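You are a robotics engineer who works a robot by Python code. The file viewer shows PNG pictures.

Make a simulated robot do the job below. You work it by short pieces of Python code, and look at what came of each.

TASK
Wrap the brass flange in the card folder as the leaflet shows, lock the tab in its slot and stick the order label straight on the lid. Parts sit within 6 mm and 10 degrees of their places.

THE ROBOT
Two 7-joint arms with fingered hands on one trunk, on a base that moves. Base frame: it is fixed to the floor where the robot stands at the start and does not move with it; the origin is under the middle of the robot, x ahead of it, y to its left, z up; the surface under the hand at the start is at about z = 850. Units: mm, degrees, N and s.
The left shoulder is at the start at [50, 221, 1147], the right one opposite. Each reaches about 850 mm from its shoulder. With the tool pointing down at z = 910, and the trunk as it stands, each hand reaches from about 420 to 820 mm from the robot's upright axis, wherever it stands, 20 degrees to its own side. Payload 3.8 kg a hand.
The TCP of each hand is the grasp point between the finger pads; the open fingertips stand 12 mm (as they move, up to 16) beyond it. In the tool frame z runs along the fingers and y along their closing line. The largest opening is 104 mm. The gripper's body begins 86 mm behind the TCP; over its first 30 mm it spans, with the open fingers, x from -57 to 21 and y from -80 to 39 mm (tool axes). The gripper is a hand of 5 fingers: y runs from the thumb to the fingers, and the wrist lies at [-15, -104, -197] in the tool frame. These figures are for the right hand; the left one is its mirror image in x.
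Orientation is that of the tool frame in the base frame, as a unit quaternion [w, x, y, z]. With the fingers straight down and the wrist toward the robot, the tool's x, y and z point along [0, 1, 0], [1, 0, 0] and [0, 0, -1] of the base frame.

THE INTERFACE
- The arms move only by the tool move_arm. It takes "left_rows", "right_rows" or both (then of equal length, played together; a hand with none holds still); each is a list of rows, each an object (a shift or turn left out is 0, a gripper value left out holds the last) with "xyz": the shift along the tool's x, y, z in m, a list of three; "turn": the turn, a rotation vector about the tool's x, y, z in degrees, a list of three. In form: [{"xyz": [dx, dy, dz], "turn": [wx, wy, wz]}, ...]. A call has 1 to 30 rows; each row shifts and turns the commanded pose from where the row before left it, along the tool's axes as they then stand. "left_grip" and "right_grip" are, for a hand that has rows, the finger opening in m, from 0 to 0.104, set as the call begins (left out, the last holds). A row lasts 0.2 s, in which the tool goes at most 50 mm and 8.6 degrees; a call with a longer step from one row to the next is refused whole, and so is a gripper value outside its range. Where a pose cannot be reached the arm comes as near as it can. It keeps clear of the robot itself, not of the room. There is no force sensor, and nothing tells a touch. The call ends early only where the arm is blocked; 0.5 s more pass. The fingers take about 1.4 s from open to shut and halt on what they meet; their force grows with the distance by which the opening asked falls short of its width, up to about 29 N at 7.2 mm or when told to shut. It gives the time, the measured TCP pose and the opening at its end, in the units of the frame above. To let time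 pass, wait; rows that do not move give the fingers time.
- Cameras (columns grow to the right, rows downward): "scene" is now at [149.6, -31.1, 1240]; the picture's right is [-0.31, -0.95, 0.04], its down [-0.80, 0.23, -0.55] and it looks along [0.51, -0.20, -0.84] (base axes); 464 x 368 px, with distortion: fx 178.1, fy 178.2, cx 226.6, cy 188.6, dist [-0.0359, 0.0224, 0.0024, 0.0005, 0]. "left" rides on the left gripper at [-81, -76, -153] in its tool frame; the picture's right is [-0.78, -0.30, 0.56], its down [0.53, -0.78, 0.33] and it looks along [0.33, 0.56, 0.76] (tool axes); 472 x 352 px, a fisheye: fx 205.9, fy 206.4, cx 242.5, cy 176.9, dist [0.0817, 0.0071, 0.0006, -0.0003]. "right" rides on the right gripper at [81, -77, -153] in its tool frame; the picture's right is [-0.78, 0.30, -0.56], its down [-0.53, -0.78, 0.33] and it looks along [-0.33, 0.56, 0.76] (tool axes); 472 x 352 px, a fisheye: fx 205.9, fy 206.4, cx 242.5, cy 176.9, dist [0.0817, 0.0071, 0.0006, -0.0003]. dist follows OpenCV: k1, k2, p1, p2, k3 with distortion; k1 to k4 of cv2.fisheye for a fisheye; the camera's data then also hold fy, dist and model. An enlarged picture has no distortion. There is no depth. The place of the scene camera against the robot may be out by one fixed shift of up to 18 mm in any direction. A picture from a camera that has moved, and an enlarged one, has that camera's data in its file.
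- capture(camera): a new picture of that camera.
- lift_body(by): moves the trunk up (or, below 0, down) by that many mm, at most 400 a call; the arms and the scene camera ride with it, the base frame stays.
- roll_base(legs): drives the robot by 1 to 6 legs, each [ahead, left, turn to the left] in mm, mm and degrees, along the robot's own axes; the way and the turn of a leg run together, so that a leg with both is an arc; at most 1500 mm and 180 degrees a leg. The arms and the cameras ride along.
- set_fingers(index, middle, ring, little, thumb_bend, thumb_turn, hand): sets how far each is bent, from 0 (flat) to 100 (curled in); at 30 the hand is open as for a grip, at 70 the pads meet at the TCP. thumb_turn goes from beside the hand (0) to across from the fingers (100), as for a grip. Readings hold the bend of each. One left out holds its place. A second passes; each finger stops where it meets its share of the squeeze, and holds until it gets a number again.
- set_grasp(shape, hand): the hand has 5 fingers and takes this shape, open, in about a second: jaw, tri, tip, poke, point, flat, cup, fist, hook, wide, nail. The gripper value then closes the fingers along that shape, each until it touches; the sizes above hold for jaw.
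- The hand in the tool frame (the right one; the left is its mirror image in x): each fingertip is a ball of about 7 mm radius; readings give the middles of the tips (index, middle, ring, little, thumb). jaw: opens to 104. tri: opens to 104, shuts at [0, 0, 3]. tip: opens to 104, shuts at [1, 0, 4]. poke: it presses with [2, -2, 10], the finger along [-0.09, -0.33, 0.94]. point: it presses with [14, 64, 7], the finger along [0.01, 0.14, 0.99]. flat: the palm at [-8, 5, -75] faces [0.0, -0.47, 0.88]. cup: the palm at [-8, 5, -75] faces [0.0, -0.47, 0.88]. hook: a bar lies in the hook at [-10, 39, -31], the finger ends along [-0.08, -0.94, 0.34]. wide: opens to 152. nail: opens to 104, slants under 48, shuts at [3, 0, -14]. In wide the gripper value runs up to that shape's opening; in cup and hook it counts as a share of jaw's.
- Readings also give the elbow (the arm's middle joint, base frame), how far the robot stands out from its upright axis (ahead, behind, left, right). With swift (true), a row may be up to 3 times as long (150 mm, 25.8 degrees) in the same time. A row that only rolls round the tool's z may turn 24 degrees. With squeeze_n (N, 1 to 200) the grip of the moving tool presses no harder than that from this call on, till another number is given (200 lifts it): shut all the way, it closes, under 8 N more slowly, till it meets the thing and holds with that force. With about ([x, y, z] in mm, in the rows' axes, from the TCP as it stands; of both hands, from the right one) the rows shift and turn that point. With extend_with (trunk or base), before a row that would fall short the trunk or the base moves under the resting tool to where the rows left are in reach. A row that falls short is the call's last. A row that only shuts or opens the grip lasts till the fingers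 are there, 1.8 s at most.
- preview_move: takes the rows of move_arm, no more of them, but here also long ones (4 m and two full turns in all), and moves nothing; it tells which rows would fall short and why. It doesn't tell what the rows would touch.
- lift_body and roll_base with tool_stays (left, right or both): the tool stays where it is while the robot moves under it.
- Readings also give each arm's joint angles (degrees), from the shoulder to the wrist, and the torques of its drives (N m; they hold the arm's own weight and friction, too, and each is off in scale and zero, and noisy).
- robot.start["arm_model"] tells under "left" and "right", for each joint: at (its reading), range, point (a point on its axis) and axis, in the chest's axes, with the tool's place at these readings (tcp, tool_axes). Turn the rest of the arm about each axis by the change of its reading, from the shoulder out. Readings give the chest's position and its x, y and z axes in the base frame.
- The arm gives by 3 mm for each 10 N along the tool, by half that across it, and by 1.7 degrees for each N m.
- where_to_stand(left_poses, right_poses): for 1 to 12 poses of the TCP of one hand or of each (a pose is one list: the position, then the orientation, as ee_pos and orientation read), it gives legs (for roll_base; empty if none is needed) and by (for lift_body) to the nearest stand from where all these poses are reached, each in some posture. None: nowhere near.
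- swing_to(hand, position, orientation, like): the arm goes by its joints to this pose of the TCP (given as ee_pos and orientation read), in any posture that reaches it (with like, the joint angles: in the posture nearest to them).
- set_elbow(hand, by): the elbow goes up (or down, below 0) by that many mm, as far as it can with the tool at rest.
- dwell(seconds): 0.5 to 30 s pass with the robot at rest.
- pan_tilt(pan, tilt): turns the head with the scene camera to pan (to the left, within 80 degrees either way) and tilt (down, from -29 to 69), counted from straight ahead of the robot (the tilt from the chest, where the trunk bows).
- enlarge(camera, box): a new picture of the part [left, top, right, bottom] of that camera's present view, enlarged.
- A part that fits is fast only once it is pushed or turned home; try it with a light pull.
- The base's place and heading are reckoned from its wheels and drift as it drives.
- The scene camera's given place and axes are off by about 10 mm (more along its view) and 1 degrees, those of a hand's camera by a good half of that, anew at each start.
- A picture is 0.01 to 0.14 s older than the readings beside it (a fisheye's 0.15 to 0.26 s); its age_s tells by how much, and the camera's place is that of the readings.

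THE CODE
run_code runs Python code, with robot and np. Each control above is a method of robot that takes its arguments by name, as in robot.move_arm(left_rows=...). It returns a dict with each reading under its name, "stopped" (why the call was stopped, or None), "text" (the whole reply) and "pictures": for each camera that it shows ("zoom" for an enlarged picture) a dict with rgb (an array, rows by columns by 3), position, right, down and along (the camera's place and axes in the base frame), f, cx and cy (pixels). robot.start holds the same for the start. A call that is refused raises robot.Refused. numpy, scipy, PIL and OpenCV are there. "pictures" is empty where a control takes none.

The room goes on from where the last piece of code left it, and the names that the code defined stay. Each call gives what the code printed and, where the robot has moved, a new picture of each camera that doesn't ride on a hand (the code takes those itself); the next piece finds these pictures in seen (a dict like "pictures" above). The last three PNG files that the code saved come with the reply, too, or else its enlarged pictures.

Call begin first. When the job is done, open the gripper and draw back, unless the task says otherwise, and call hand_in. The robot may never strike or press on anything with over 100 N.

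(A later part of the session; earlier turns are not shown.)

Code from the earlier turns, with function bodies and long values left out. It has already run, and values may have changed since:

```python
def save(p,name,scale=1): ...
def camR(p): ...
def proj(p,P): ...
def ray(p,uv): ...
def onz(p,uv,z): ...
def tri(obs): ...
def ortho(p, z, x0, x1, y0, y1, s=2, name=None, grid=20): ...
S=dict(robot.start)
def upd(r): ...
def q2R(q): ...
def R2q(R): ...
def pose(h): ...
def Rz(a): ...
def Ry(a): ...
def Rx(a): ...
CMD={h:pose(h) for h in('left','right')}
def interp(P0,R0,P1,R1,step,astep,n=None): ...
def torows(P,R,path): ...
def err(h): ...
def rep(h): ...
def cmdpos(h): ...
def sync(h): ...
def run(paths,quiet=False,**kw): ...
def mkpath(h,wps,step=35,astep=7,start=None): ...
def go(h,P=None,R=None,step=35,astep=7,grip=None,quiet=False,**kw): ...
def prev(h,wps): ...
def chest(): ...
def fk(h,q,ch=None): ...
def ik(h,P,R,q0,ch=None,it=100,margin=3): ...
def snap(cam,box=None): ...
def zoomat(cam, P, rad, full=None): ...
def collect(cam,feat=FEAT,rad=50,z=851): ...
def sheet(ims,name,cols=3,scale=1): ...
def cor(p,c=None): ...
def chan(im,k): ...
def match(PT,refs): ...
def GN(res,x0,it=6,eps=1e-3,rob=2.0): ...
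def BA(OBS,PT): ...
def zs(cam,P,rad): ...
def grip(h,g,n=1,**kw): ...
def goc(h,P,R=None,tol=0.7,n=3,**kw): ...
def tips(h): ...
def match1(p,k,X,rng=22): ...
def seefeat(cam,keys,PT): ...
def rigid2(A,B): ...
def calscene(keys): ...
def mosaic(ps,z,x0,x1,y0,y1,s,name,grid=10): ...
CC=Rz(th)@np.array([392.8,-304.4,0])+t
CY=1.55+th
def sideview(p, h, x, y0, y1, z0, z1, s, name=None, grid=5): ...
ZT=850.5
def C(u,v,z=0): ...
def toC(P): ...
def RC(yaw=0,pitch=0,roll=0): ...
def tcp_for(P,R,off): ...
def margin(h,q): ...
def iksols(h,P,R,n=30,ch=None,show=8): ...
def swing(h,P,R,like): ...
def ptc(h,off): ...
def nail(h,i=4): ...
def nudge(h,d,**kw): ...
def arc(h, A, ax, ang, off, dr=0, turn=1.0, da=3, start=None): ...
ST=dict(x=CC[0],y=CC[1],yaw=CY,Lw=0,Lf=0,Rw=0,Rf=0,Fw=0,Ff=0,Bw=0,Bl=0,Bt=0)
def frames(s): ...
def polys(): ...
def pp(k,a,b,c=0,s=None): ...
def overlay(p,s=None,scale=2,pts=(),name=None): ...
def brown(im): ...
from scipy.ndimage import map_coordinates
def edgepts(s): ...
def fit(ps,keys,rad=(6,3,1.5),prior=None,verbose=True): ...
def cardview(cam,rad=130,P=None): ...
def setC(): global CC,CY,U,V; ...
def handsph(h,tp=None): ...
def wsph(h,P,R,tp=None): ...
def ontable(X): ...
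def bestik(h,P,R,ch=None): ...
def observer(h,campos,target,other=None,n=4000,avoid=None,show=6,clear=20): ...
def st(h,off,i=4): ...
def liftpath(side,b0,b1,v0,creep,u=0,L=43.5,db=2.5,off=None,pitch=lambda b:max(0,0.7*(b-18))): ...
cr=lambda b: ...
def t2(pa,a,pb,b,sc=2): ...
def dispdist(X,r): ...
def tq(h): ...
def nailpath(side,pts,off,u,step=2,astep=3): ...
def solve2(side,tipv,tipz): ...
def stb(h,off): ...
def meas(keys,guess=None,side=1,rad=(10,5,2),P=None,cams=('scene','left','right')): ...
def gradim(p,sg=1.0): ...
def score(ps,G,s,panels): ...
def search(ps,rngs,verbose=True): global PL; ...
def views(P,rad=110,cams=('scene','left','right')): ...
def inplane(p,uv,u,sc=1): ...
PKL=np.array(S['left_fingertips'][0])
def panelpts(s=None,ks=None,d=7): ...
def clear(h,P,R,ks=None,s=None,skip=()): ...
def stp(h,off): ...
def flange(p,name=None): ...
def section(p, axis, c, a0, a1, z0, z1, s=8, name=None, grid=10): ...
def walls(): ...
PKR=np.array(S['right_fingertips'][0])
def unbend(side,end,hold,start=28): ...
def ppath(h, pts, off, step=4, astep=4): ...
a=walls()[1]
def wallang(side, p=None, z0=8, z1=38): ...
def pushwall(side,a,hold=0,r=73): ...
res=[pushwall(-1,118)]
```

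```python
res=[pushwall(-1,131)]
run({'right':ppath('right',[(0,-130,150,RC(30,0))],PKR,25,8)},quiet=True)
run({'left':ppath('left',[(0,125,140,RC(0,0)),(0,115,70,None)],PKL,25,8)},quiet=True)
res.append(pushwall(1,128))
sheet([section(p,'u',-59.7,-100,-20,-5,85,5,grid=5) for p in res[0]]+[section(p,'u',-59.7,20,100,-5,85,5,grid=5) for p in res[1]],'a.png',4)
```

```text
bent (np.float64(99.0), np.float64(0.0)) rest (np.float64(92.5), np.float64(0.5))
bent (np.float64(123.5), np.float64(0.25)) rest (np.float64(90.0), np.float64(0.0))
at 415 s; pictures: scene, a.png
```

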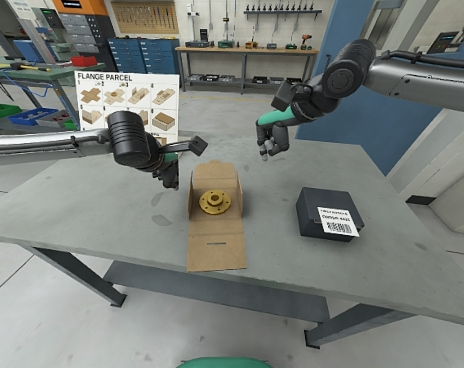

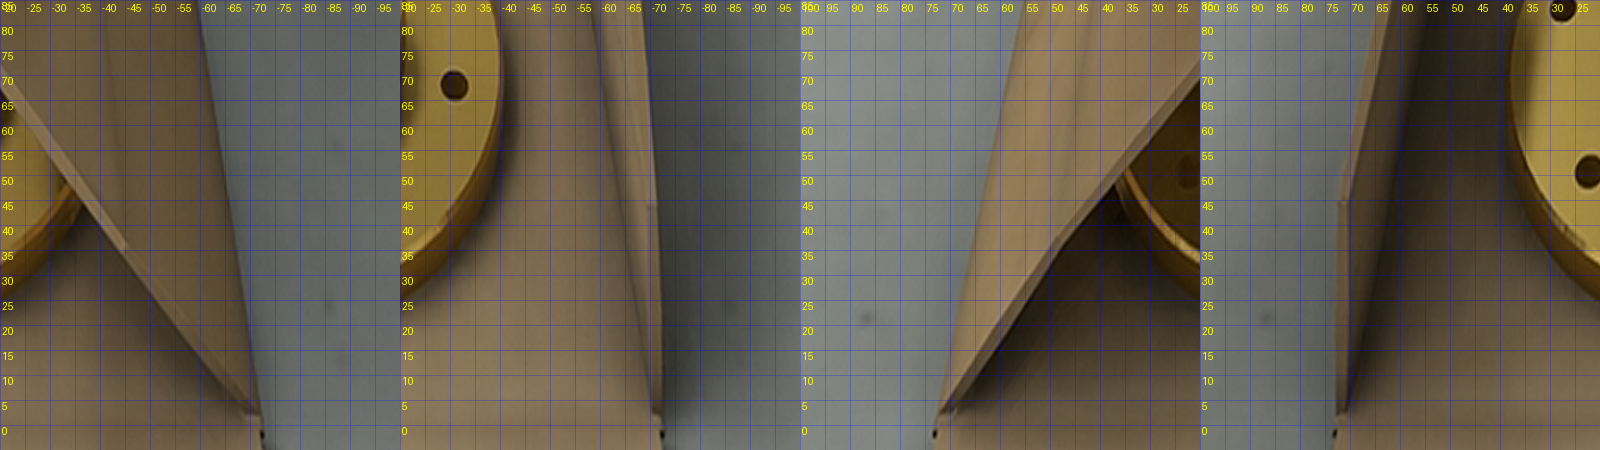

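```python
ST.update(Lw=90,Rw=92.5); search(views(C(0,70,50)),dict(Lf=(0,25))); search(views(C(0,-70,50)),dict(Rf=(0,25)))
def ballon(W,b,L1,L2,hinge,phi0=8,rb=6.6):
    # ball centre (out,z) for wall angle W and flap angle b; starts on the edge, then rolls on the outer face
    t=W+b-90; cr=np.array([hinge+L1*np.cos(np.radians(W)),1+L1*np.sin(np.radians(W))]); e=np.array([np.cos(np.radians(W+b)),np.sin(np.radians(W+b))]); n=np.array([e[1],-e[0]])
    if t<90-phi0: return cr+e*L2+n*1+rb*np.array([np.sin(np.radians(phi0)),np.cos(np.radians(phi0))])
    return cr+e*(L2-rb*np.radians(t-90+phi0))+n*(1+rb)
def flappath(side,WB,off,pitch=10,u=0):
    h='left' if side>0 else 'right'; pts=[]
    for (W0,b0),(W1,b1) in zip(WB[:-1],WB[1:]):
        for f in (.25,.5,.75,1):
            v,z=ballon(W0+(W1-W0)*f,b0+(b1-b0)*f,43.4,44,71.6); pts.append((u,side*v,z,RC(-90*side,pitch)))
    return ppath(h,pts,off,2.5)
v,z=ballon(90,ST['Lf'],43.4,44,71.6); print(v,z); R=RC(-90,10)
run({'left':ppath('left',[(0,115,130,None),(0,v,125,R),(0,v,z+6,R)],PKL,20,8)},quiet=True)
goc('left',tcp_for(C(0,v,z+2,),R,PKL),R,step=3); stp('left',PKL)
a=zs('scene',C(0,60,70),30); b=zs('left',C(0,v,z),25)
for W,bb in ((108,30),(105,90),(92,125)):
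    v_,z_=ballon(W,bb,43.4,44,71.6); print(W,bb,v_,z_,clear('left',tcp_for(C(0,v_,z_),R,PKL),R,['Rw','Rf','Lw','Lf'],{**ST,'Lw':W,'Lf':bb},skip=(-5,)))
sheet([overlay(a,scale=1.5),overlay(b,scale=1.2)],'a.png',2)
```

```text
{'Lf': 11.5} score 0.94
{'Rf': 0.5} score 0.7
64.72627805660058 94.25182419142806
left at [ 385.6 -197.8  950.8] off [-0.6  0.4  0.5] cmd [ 386.9 -198.5  950.3] rot [-0.   0.2  0.3]
cmd [ 0.6 64.4 96.3] meas [-0.6 65.1 96.8] tip [-1.1 65.9 97.2] [24.55, -0.67, 7.14, 0.16, 0.51, 0.28, -0.04]
108 30 27.077963195817237 78.9965135661712 {'card': 34, 'i': 5, 'table': 99, 'disp': 218, 'other': 81}
105 90 18.458625697668907 39.5598968719246 {'card': 22, 'i': 21, 'table': 59, 'disp': 204, 'other': 90}
92 125 34.51143451965485 27.08291588196289 {'card': 13, 'i': 21, 'table': 47, 'disp': 219, 'other': 110}
at 422 s; pictures: scene, a.png
```

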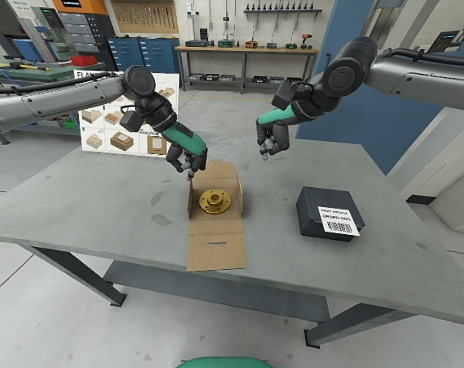

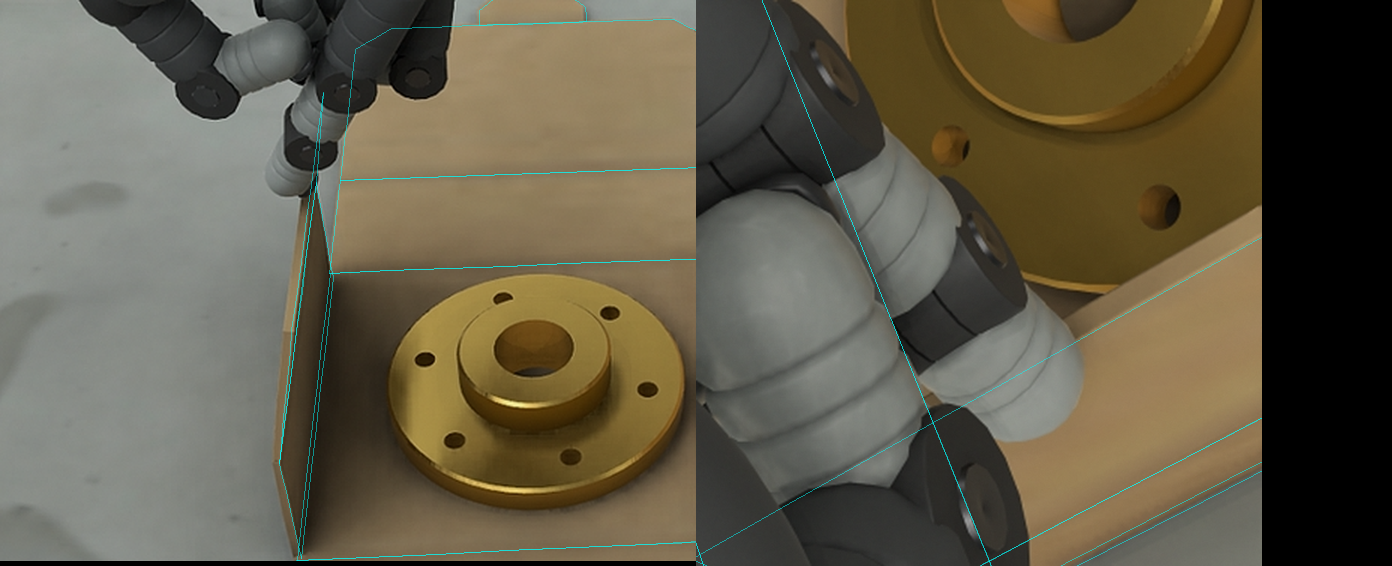

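```python
def sec(side,s=5): return section(zs('scene',C(-55,side*55,45),30),'u',-59.7,*((0,100) if side>0 else (-100,0)),-5,95,s,grid=5)
PKL=np.array(S['left_fingertips'][0]); print(PKL)
run({'left':ppath('left',[(0,v-0.7,z-1.5,RC(-90,4))],PKL,1)},quiet=True); stp('left',PKL)
def flappath(side,WB,off,pitch=4,u=0,dz=-1.5):
    h='left' if side>0 else 'right'; pts=[]
    for (W0,b0),(W1,b1) in zip(WB[:-1],WB[1:]):
        for f in (.25,.5,.75,1):
            v,z=ballon(W0+(W1-W0)*f,b0+(b1-b0)*f,43.4,44,71.6); pts.append((u,side*v,z+dz,RC(-90*side,pitch)))
    return ppath(h,pts,off,2.5)
ims=[sec(1)]; i2=[]
for WB in ([(90,11.5),(100,20),(106,35)],[(106,35),(108,60)]):
    run({'left':flappath(1,WB,PKL)},quiet=True); stp('left',PKL); ims.append(sec(1)); i2.append(zs('scene',C(0,50,60),30))
sheet(ims+i2,'a.png',3)
```

```text
[-3.   0.3  3.1]
cmd [-0.  64.  92.8] meas [-0.1 65.9 94.1] tip [-0.3 67.7 95. ] [21.53, -0.46, 5.94, 0.13, 0.6, 0.05, 0.0]
cmd [-0.  27.  76.2] meas [ 0.1 26.5 78.1] tip [ 0.9 26.9 78.6] [21.29, 0.25, 5.95, -0.23, -0.4, -0.11, -0.21]
cmd [-0.  16.3 57.4] meas [-1.6 15.2 60.2] tip [-1.2 20.5 62.8] [21.38, -0.68, 5.57, 0.28, 0.38, -0.41, -0.01]
at 432 s; pictures: scene, a.png
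```

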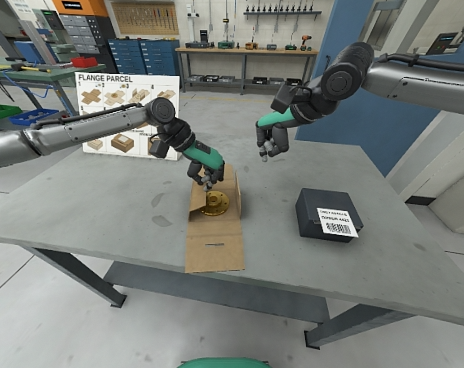

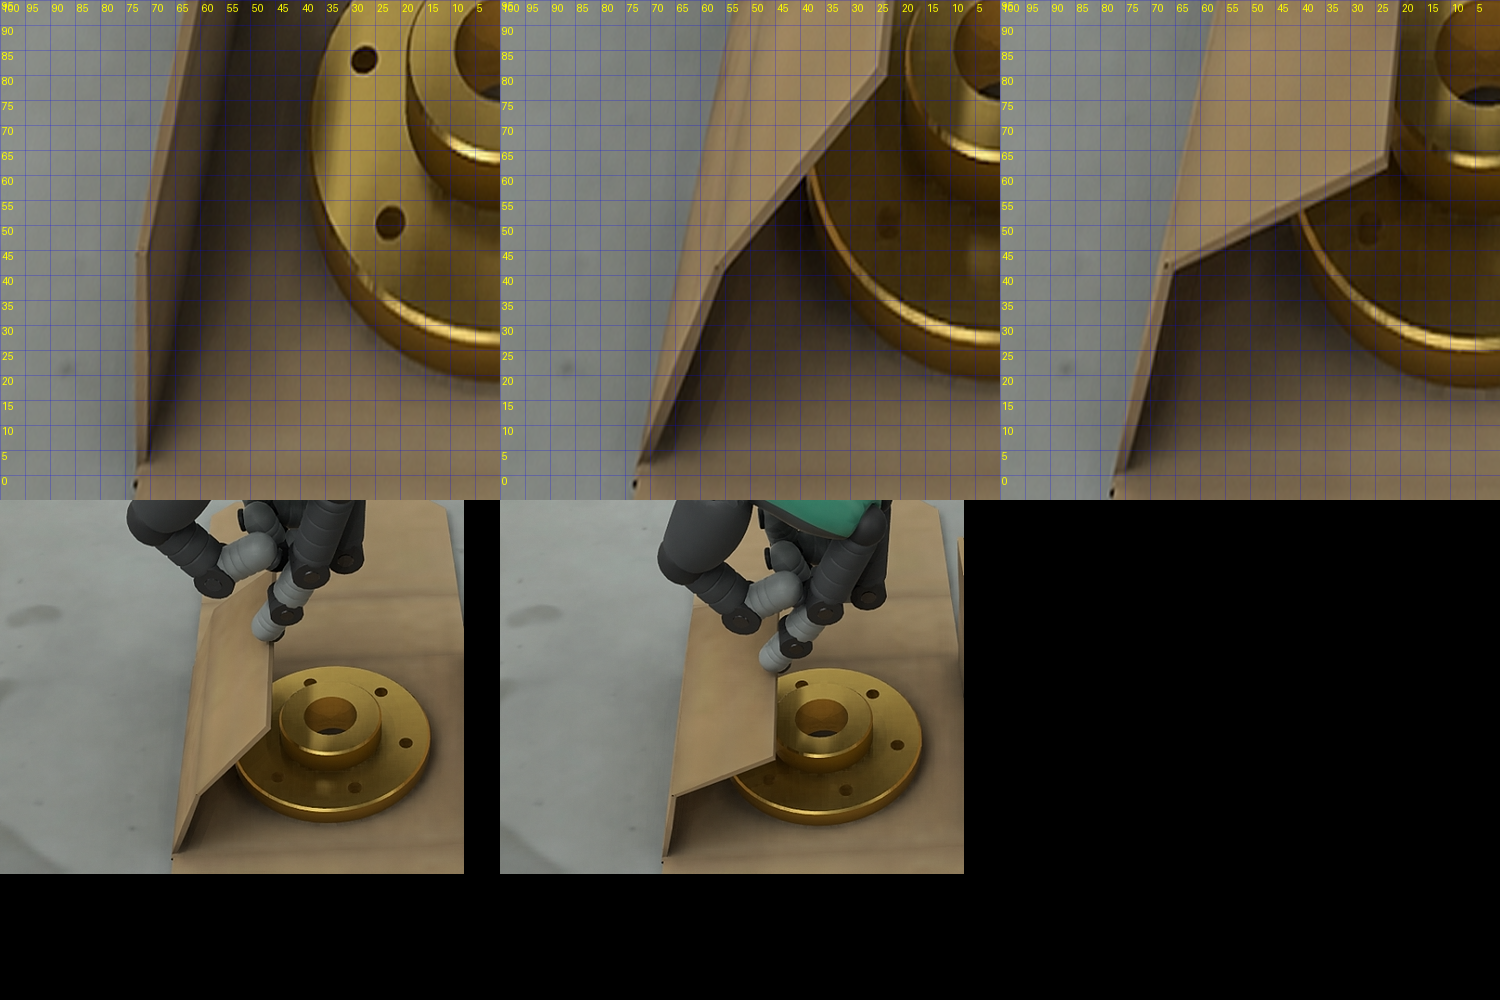

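```python
def tipof(W,b,L1=43.4,L2=44,hinge=71.6): return np.array([hinge+L1*np.cos(np.radians(W))+L2*np.cos(np.radians(W+b)),1+L1*np.sin(np.radians(W))+L2*np.sin(np.radians(W+b))])
def relflap(side,WB,off,pitch=(4,4)):
    h='left' if side>0 else 'right'; c=toC(CMD[h][0]+CMD[h][1]@off); t0=tipof(*WB[0]); pts=[]; n=len(WB)-1
    for i,((W0,b0),(W1,b1)) in enumerate(zip(WB[:-1],WB[1:])):
        for f in (.25,.5,.75,1):
            d=tipof(W0+(W1-W0)*f,b0+(b1-b0)*f)-t0; pts.append((c[0],c[1]+side*d[0],c[2]+d[1],RC(-90*side,pitch[0]+(pitch[1]-pitch[0])*(i+f)/n)))
    return ppath(h,pts,off,2.5)
ST['y']+=4.7; ST['x']-=0.8; setC()
ims=[];i2=[]
for WB,pt in (([(103,61),(106,75),(104,92)],(4,8)),([(104,92),(100,108)],(8,12))):
    run({'left':relflap(1,WB,PKL,pt)},quiet=True); stp('left',PKL); ims.append(sec(1)); i2.append(zs('scene',C(0,50,40),30))
sheet(ims+i2,'a.png',2,1.3)
```

```text
cmd [ 0.5 10.8 33. ] meas [ 1.1 10.4 33. ] tip [ 0.1 16.8 36.8] [24.58, -0.56, 5.88, -0.12, -0.07, 0.04, -0.04]
cmd [ 0.5 17.2 25.1] meas [ 0.6 14.4 28.8] tip [-0.4 20.6 32.9] [21.17, 0.75, 5.06, -0.54, -0.5, -0.2, -0.22]
at 438 s; pictures: scene, a.png
```

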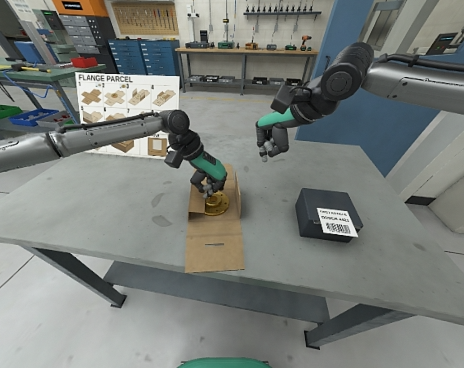

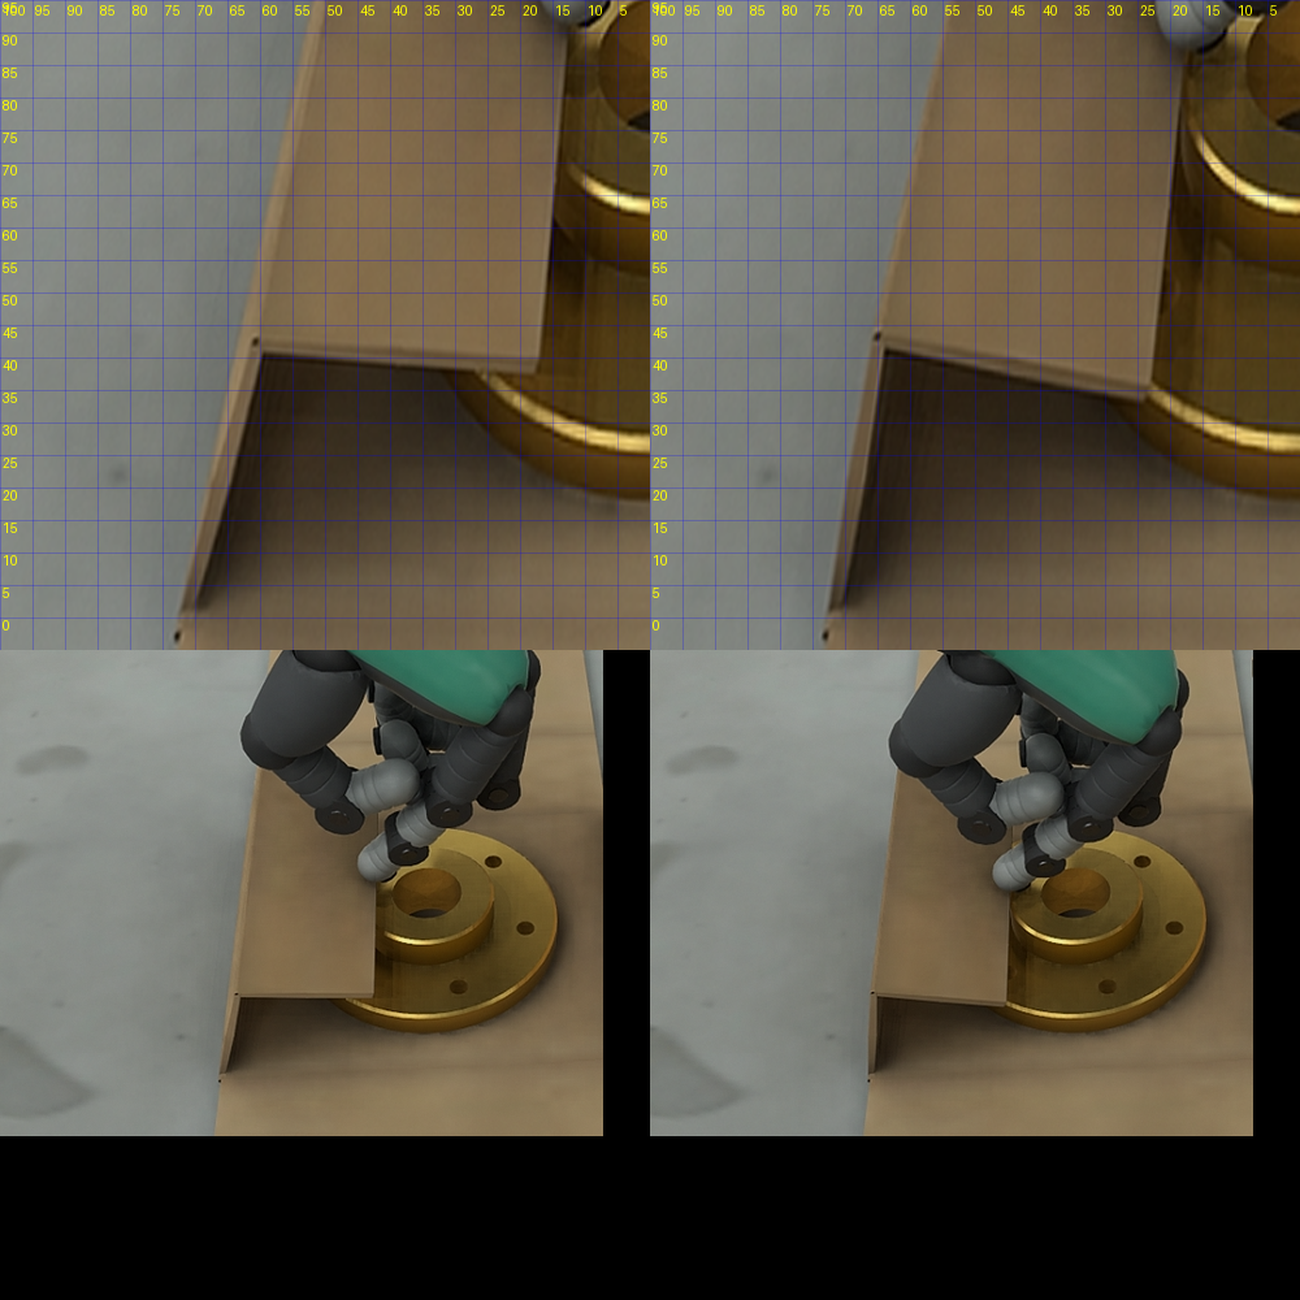

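```python
run({'left':relflap(1,[(100,108),(104,92),(104,70),(98,55)],PKL,(12,4))},quiet=True)
run({'left':ppath('left',[(0,25,110,None)],PKL,8)},quiet=True); upd(robot.dwell(seconds=1))
ST['Lw']=92; ST['Lf']=70
ps=[cardview('scene',170),cardview('right',170)]; fit(ps,['x','y','yaw'],rad=(4,2,1.5)); setC()
search(views(C(0,50,40)),dict(Lw=(80,105),Lf=(45,95)))
sheet([sec(1,7),overlay(zs('scene',C(0,30,40),110),scale=1.8)],'a.png',2)
```

```text
{'x': (387.4, 0.1), 'y': (-258.3, 0.0), 'yaw': (3.9, 0.0)} n 292 med 0.26
{'Lw': 90.0, 'Lf': 73.5} score 0.66
at 445 s; pictures: scene, a.png
```

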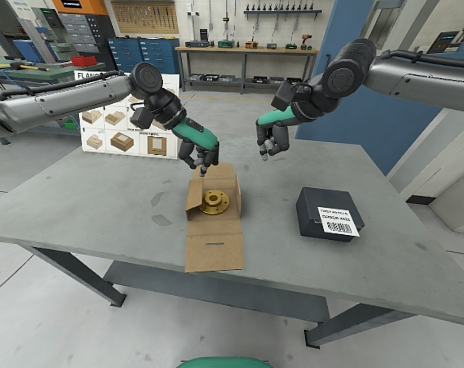

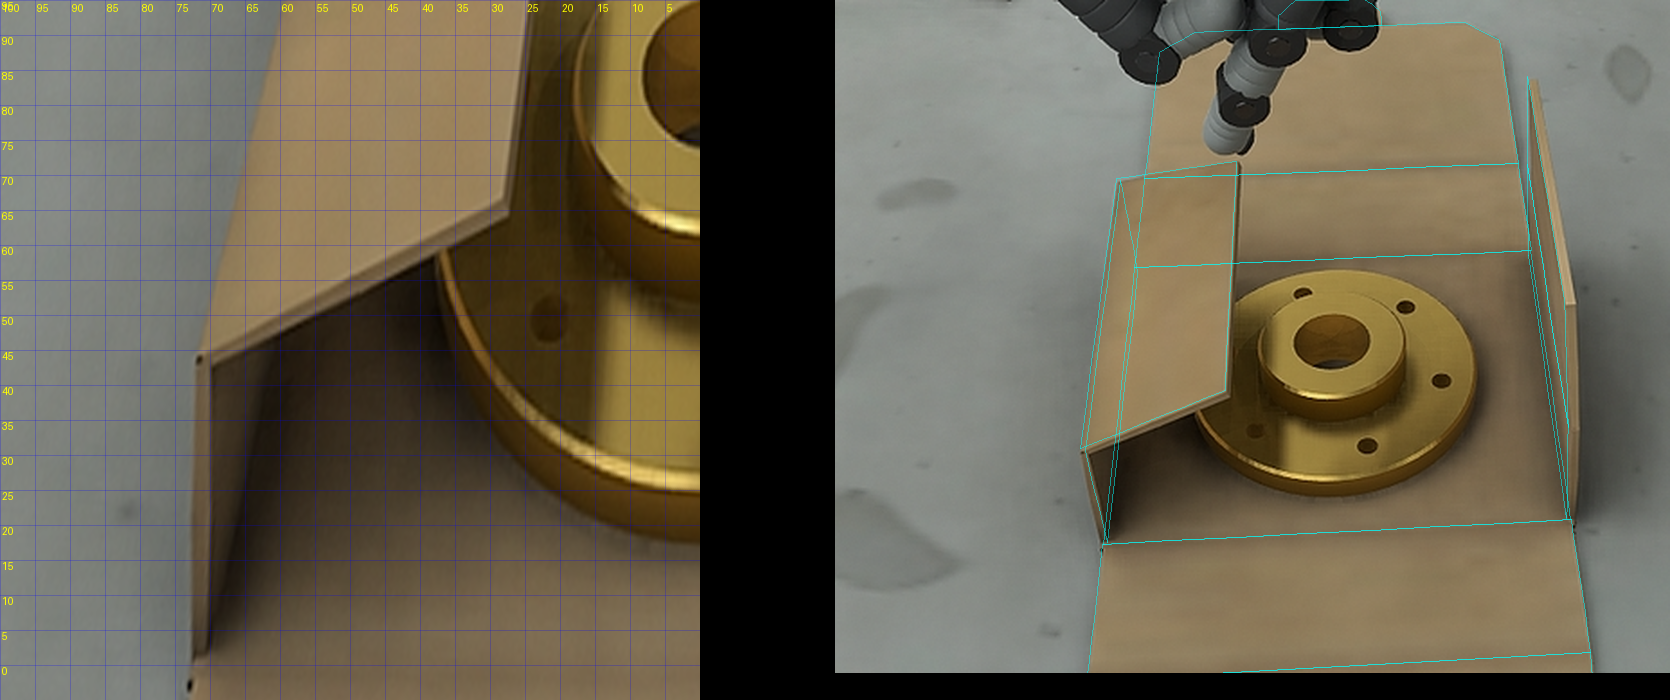

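```python
PKL=np.array([-2.7,0.8,3.2])
t=tipof(ST['Lw'],ST['Lf']); print(t)
run({'left':ppath('left',[(-33,t[0]+2,t[1]+30,RC(-90,8)),(-33,t[0]+2,t[1]+9,None)],PKL,6)},quiet=True)
goc('left',tcp_for(C(-33,t[0]+2,t[1]+8),RC(-90,8),PKL)); stp('left',PKL)
run({'left':ppath('left',[(-33,t[0]-1,t[1]+2.5,None)],PKL,1.5)},quiet=True)
ims=[];i2=[]
for WB,pt in (([(90,73.5),(98,90),(99,106)],(8,12)),([(99,106),(95,119)],(12,15))):
    run({'left':relflap(1,WB,PKL,pt)},quiet=True); stp('left',PKL); ims.append(sec(1)); i2.append(zs('scene',C(-20,50,40),30))
sheet(ims+i2,'a.png',2,1.3)
```

```text
[29.4 56.9]
left at [ 354.6 -228.5  919.2] off [-0.4  0.2  0.5] cmd [ 354.7 -229.2  917.7] rot [-0.1 -0.3  0.1]
cmd [-33.3  31.   63.9] meas [-33.4  31.7  65.4] tip [-31.8  31.3  65.4] [22.39, -1.42, 7.25, 0.19, 0.52, 0.41, -0.07]
cmd [-33.   23.9  27.8] meas [-32.9  18.4  35.1] tip [-32.1  20.1  35.6] [12.55, 0.92, 0.15, -0.06, -1.02, -1.54, -0.19]
cmd [-33.   30.3  22.1] meas [-31.   22.5  36.1] tip [-29.8  23.8  37.5] [7.32, 2.53, -3.69, -0.88, -2.13, -2.24, -0.18]
at 457 s; pictures: scene, a.png
```

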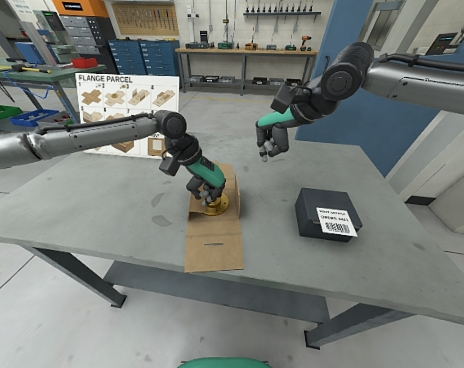

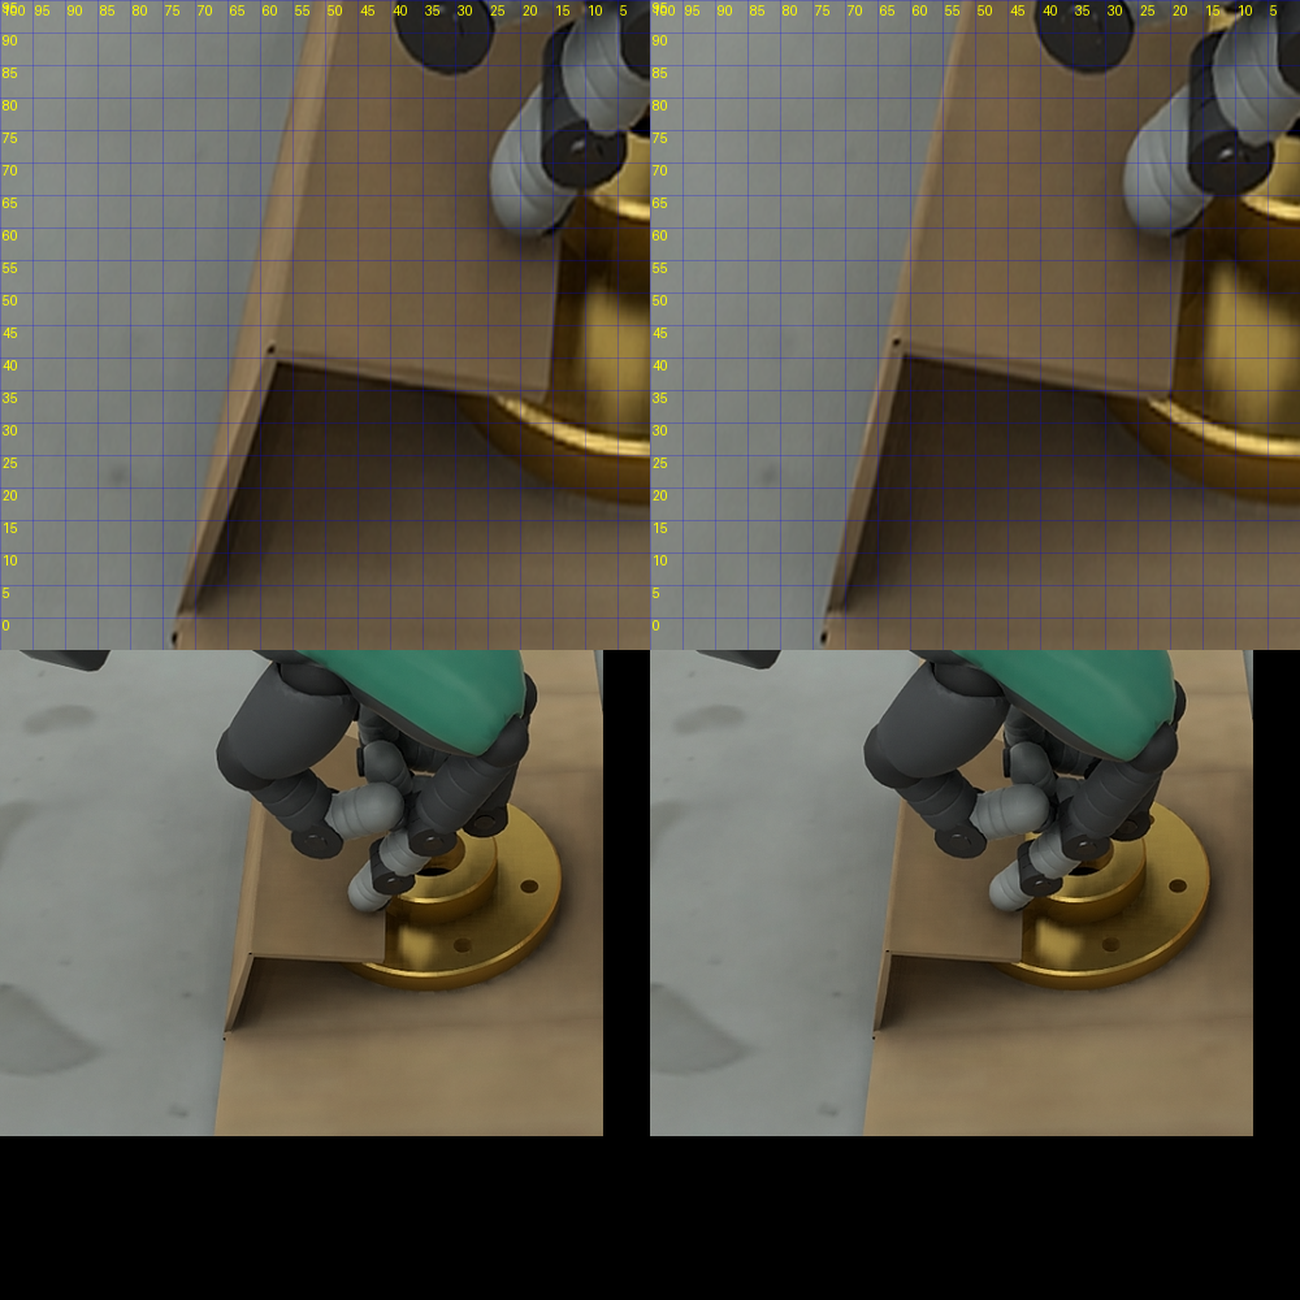

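```python
def wb(side,W,b,dW=8,db=12):
    k='L' if side>0 else 'R'; p=zs('scene',C(-45,side*45,30),30)
    search([p],{k+'w':(W-dW,W+dW),k+'f':(b-db,b+db)}); print('tip',tipof(ST[k+'w'],ST[k+'f'])); return p
run({'left':ppath('left',[(-33,27,31,None)],PKL,2)},quiet=True); stp('left',PKL); p1=wb(1,102,98)
run({'left':ppath('left',[(-33,32,29,None)],PKL,1.5)},quiet=True); stp('left',PKL); p2=wb(1,96,105)
sheet([overlay(p1,scale=1.5),overlay(p2,scale=1.5)],'a.png',2)
```

```text
cmd [-33.  27.  31.] meas [-33.   25.5  36.9] tip [-32.6  25.7  37.2] [14.92, 0.07, 2.15, 0.57, -0.59, -0.77, -0.1]
{'Lw': 101.0, 'Lf': 111.5} score 0.37
tip [26.2 20. ]
cmd [-33.  32.  29.] meas [-33.8  25.8  36.9] tip [-33.2  24.5  36. ] [12.34, 1.87, 0.61, -0.98, -1.1, -1.46, -0.18]
{'Lw': 103.5, 'Lf': 101.0} score 0.33
tip [21.4 25. ]
at 460 s; pictures: scene, a.png
```

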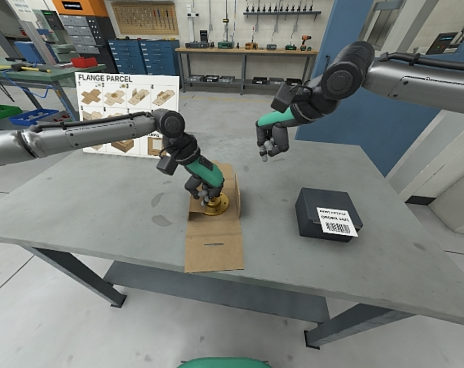

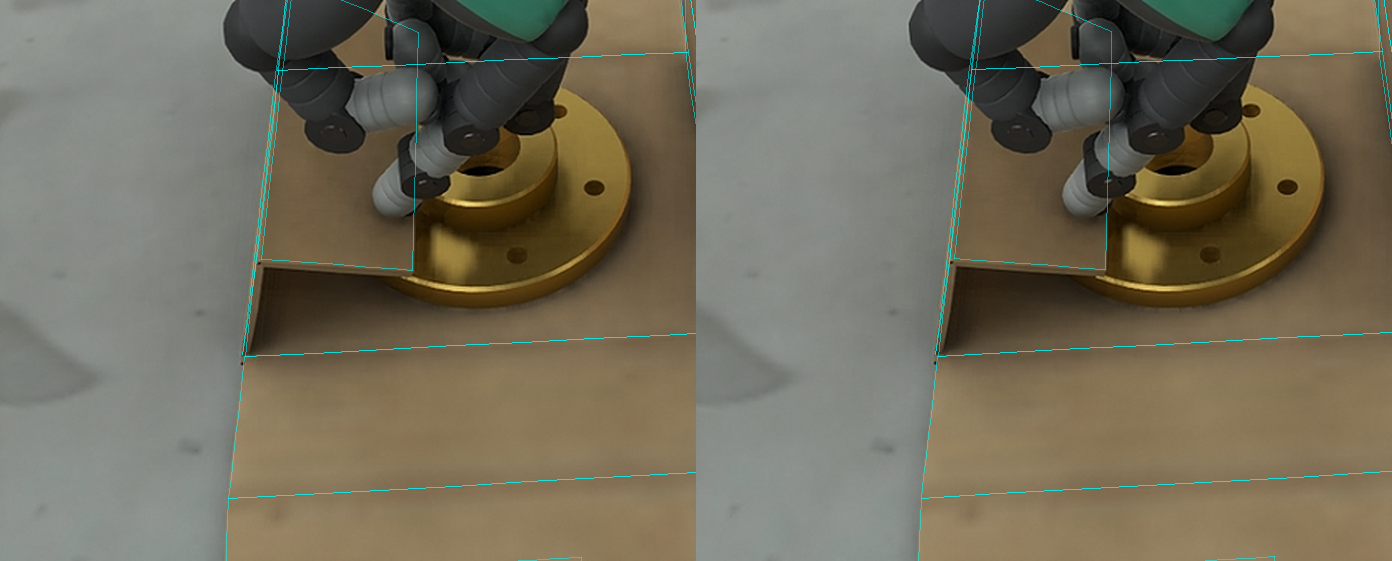

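```python
run({'left':ppath('left',[(-33,27,38,None)],PKL,2)},quiet=True); stp('left',PKL); p0=wb(1,100,100)
run({'left':ppath('left',[(-33,33,37,None)],PKL,1.5)},quiet=True); stp('left',PKL); p1=wb(1,95,105)
run({'left':ppath('left',[(-33,36,30,None)],PKL,1.5)},quiet=True); stp('left',PKL); p2=wb(1,95,113)
sheet([overlay(p0,scale=1.2),overlay(p1,scale=1.2),overlay(p2,scale=1.2)],'a.png',3)
```

```text
cmd [-33.  27.  38.] meas [-34.2  26.7  38.4] tip [-33.6  26.9  38.4] [23.13, -0.43, 6.98, 0.35, 0.31, 0.14, -0.04]
{'Lw': 102.5, 'Lf': 101.5} score 0.34
tip [22.  25.5]
cmd [-33.  33.  37.] meas [-33.4  32.9  37.9] tip [-32.9  35.   38.7] [22.69, -0.45, 6.23, -0.02, 0.05, 0.14, -0.08]
{'Lw': 98.0, 'Lf': 105.5} score 0.39
tip [25.2 26.4]
cmd [-33.  36.  30.] meas [-34.3  34.6  32.1] tip [-34.   34.6  32.4] [21.42, 0.32, 6.95, 0.05, 0.15, 0.01, -0.12]
{'Lw': 101.0, 'Lf': 113.5} score 0.38
tip [27.1 18.7]
at 465 s; pictures: scene, a.png
```

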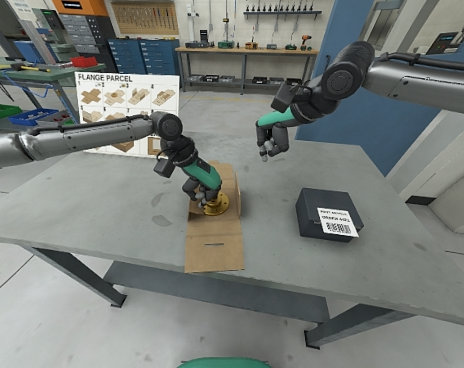

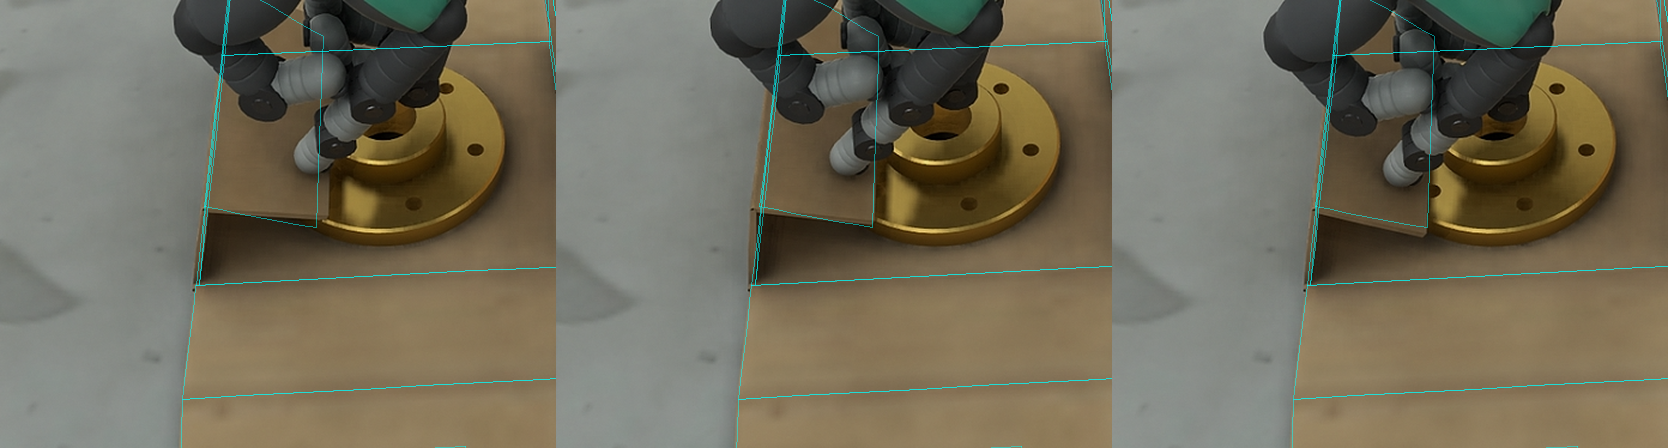

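```python
run({'left':ppath('left',[(-33,42,26.5,None)],PKL,1.5)},quiet=True); stp('left',PKL); a=sec(1,6)
run({'left':ppath('left',[(-33,35,33,None),(-33,31,45,None),(-33,33,65,None),(-33,45,120,RC(-90,4))],PKL,4)},quiet=True); upd(robot.dwell(seconds=1))
sheet([a,sec(1,6)],'a.png',2)
search(views(C(0,50,40)),dict(Lw=(80,100),Lf=(75,100)))
```

```text
cmd [-33.   42.   26.5] meas [-33.1  41.4  27.6] tip [-32.3  41.3  28.2] [20.74, -0.2, 6.03, -0.12, -0.11, -0.08, -0.12]
{'Lw': 89.5, 'Lf': 91.0} score 0.55
at 473 s; pictures: scene, a.png
```

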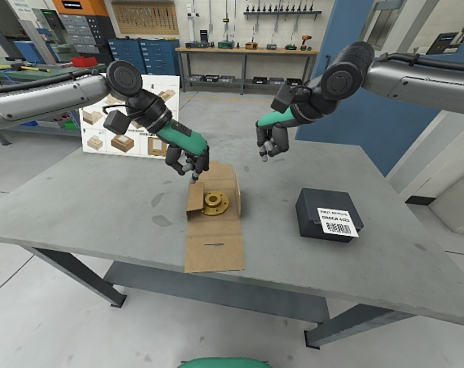

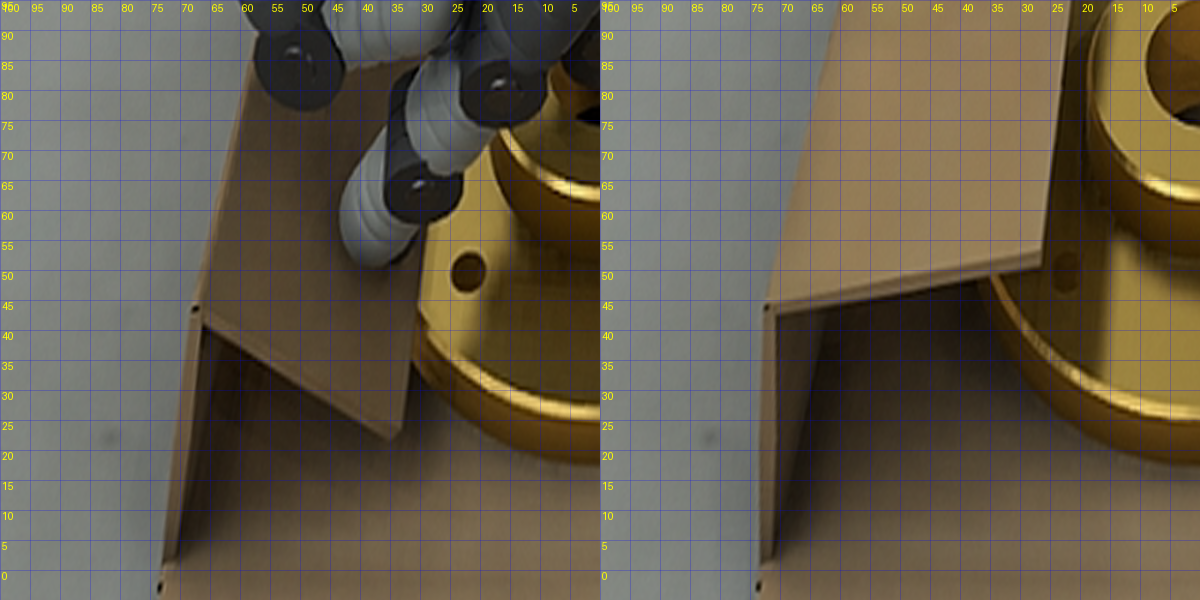

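```python
run({'left':ppath('left',[(0,170,170,RC(-50,0))],PKL,25,8)},quiet=True); upd(robot.dwell(seconds=0.6))
ps=[cardview('scene',170),cardview('left',170),cardview('right',170)]; fit(ps,['x','y','yaw'],rad=(3,2,1.5)); setC()
ST['Rw']=wallang(-1)[0]; search(views(C(0,-70,50)),dict(Rf=(-3,10))); t=tipof(ST['Rw'],ST['Rf']); print(ST['Rw'],t)
PKR=np.array(S['right_fingertips'][0]); print(PKR); R=RC(90,4); uF=-30
run({'right':ppath('right',[(uF,-t[0],130,R),(uF,-t[0],t[1]+14,R)],PKR,20,8)},quiet=True)
goc('right',tcp_for(C(uF,-t[0],t[1]+10),R,PKR),R,step=3); stp('right',PKR)
sheet([overlay(zs('scene',C(uF,-60,70),30),scale=1.5),overlay(zs('right',C(uF,-t[0],t[1]),30),scale=1.2)],'a.png',2)
```

```text
{'x': (387.0, 0.1), 'y': (-258.3, 0.0), 'yaw': (3.8, 0.0)} n 458 med 0.46
{'Rf': -1.0} score 0.67
92.0 [69.3 88.4]
[1.3 0.7 3.2]
right at [ 364.  -329.7  951.6] off [ 1.   0.2 -0.5] cmd [ 363.7 -331.6  949.8] rot [ 0.1 -0.2 -0.1]
cmd [-29.4 -71.   96.1] meas [-29.  -69.2  97.9] tip [-29.  -69.2  97.9] [16.89, -0.24, 9.21, 0.17, 0.37, 0.31, -0.29]
at 480 s; pictures: scene, a.png
```

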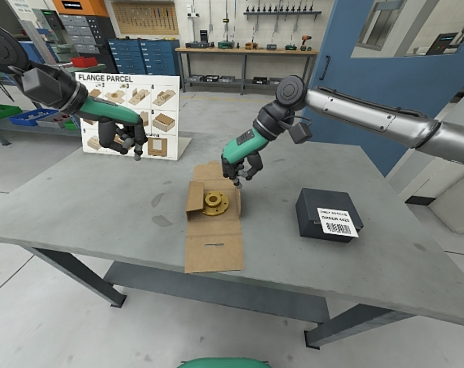

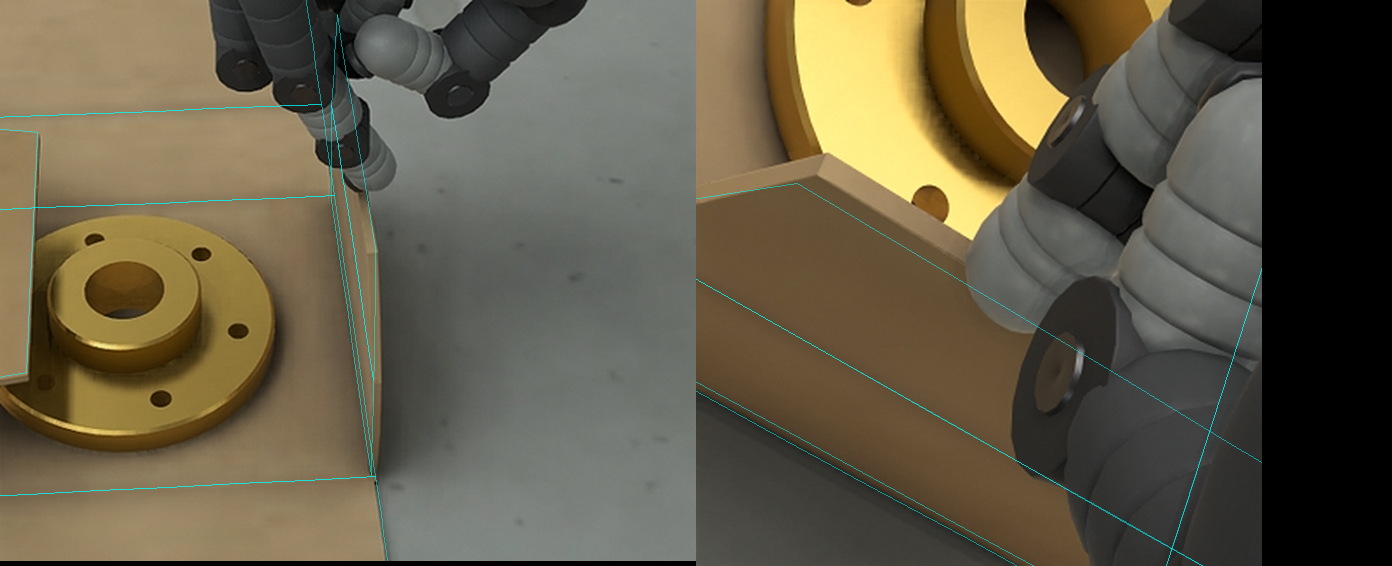

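```python
run({'right':ppath('right',[(uF,-68,95.5,None),(uF,-67.5,92,None)],PKR,1)},quiet=True); stp('right',PKR)
ims=[sec(-1)]; i2=[]
for WB in ([(92.5,1),(100,8),(107,20),(108,35)],[(108,35),(109,60)]):
    run({'right':flappath(-1,WB,PKR,u=uF,dz=-3)},quiet=True); stp('right',PKR); ims.append(sec(-1)); i2.append(zs('scene',C(uF,-50,60),30))
    if WB[0][1]==1:
        search([i2[-1]],dict(Rw=(100,130),Rf=(0,40)))
        if ST['Rf']<12: break
sheet(ims+i2,'a.png',3)
```

```text
cmd [-30.  -67.5  92. ] meas [-29.7 -66.6  95.6] tip [-29.7 -66.6  95.6] [15.89, 0.82, 8.5, 0.63, 0.3, 0.26, -0.19]
cmd [-30.  -24.6  73.1] meas [-29.3 -24.1  73.5] tip [-30.3 -23.3  73.4] [16.7, -0.26, 9.16, 0.13, 0.23, 0.42, -0.27]
{'Rw': 98.0, 'Rf': 30.5} score 0.32
cmd [-30.  -15.4  54.9] meas [-30.6 -13.9  56.6] tip [-31.7 -13.1  56.5] [16.68, -0.25, 8.92, 0.94, 0.17, 0.49, -0.19]
at 490 s; pictures: scene, a.png
```

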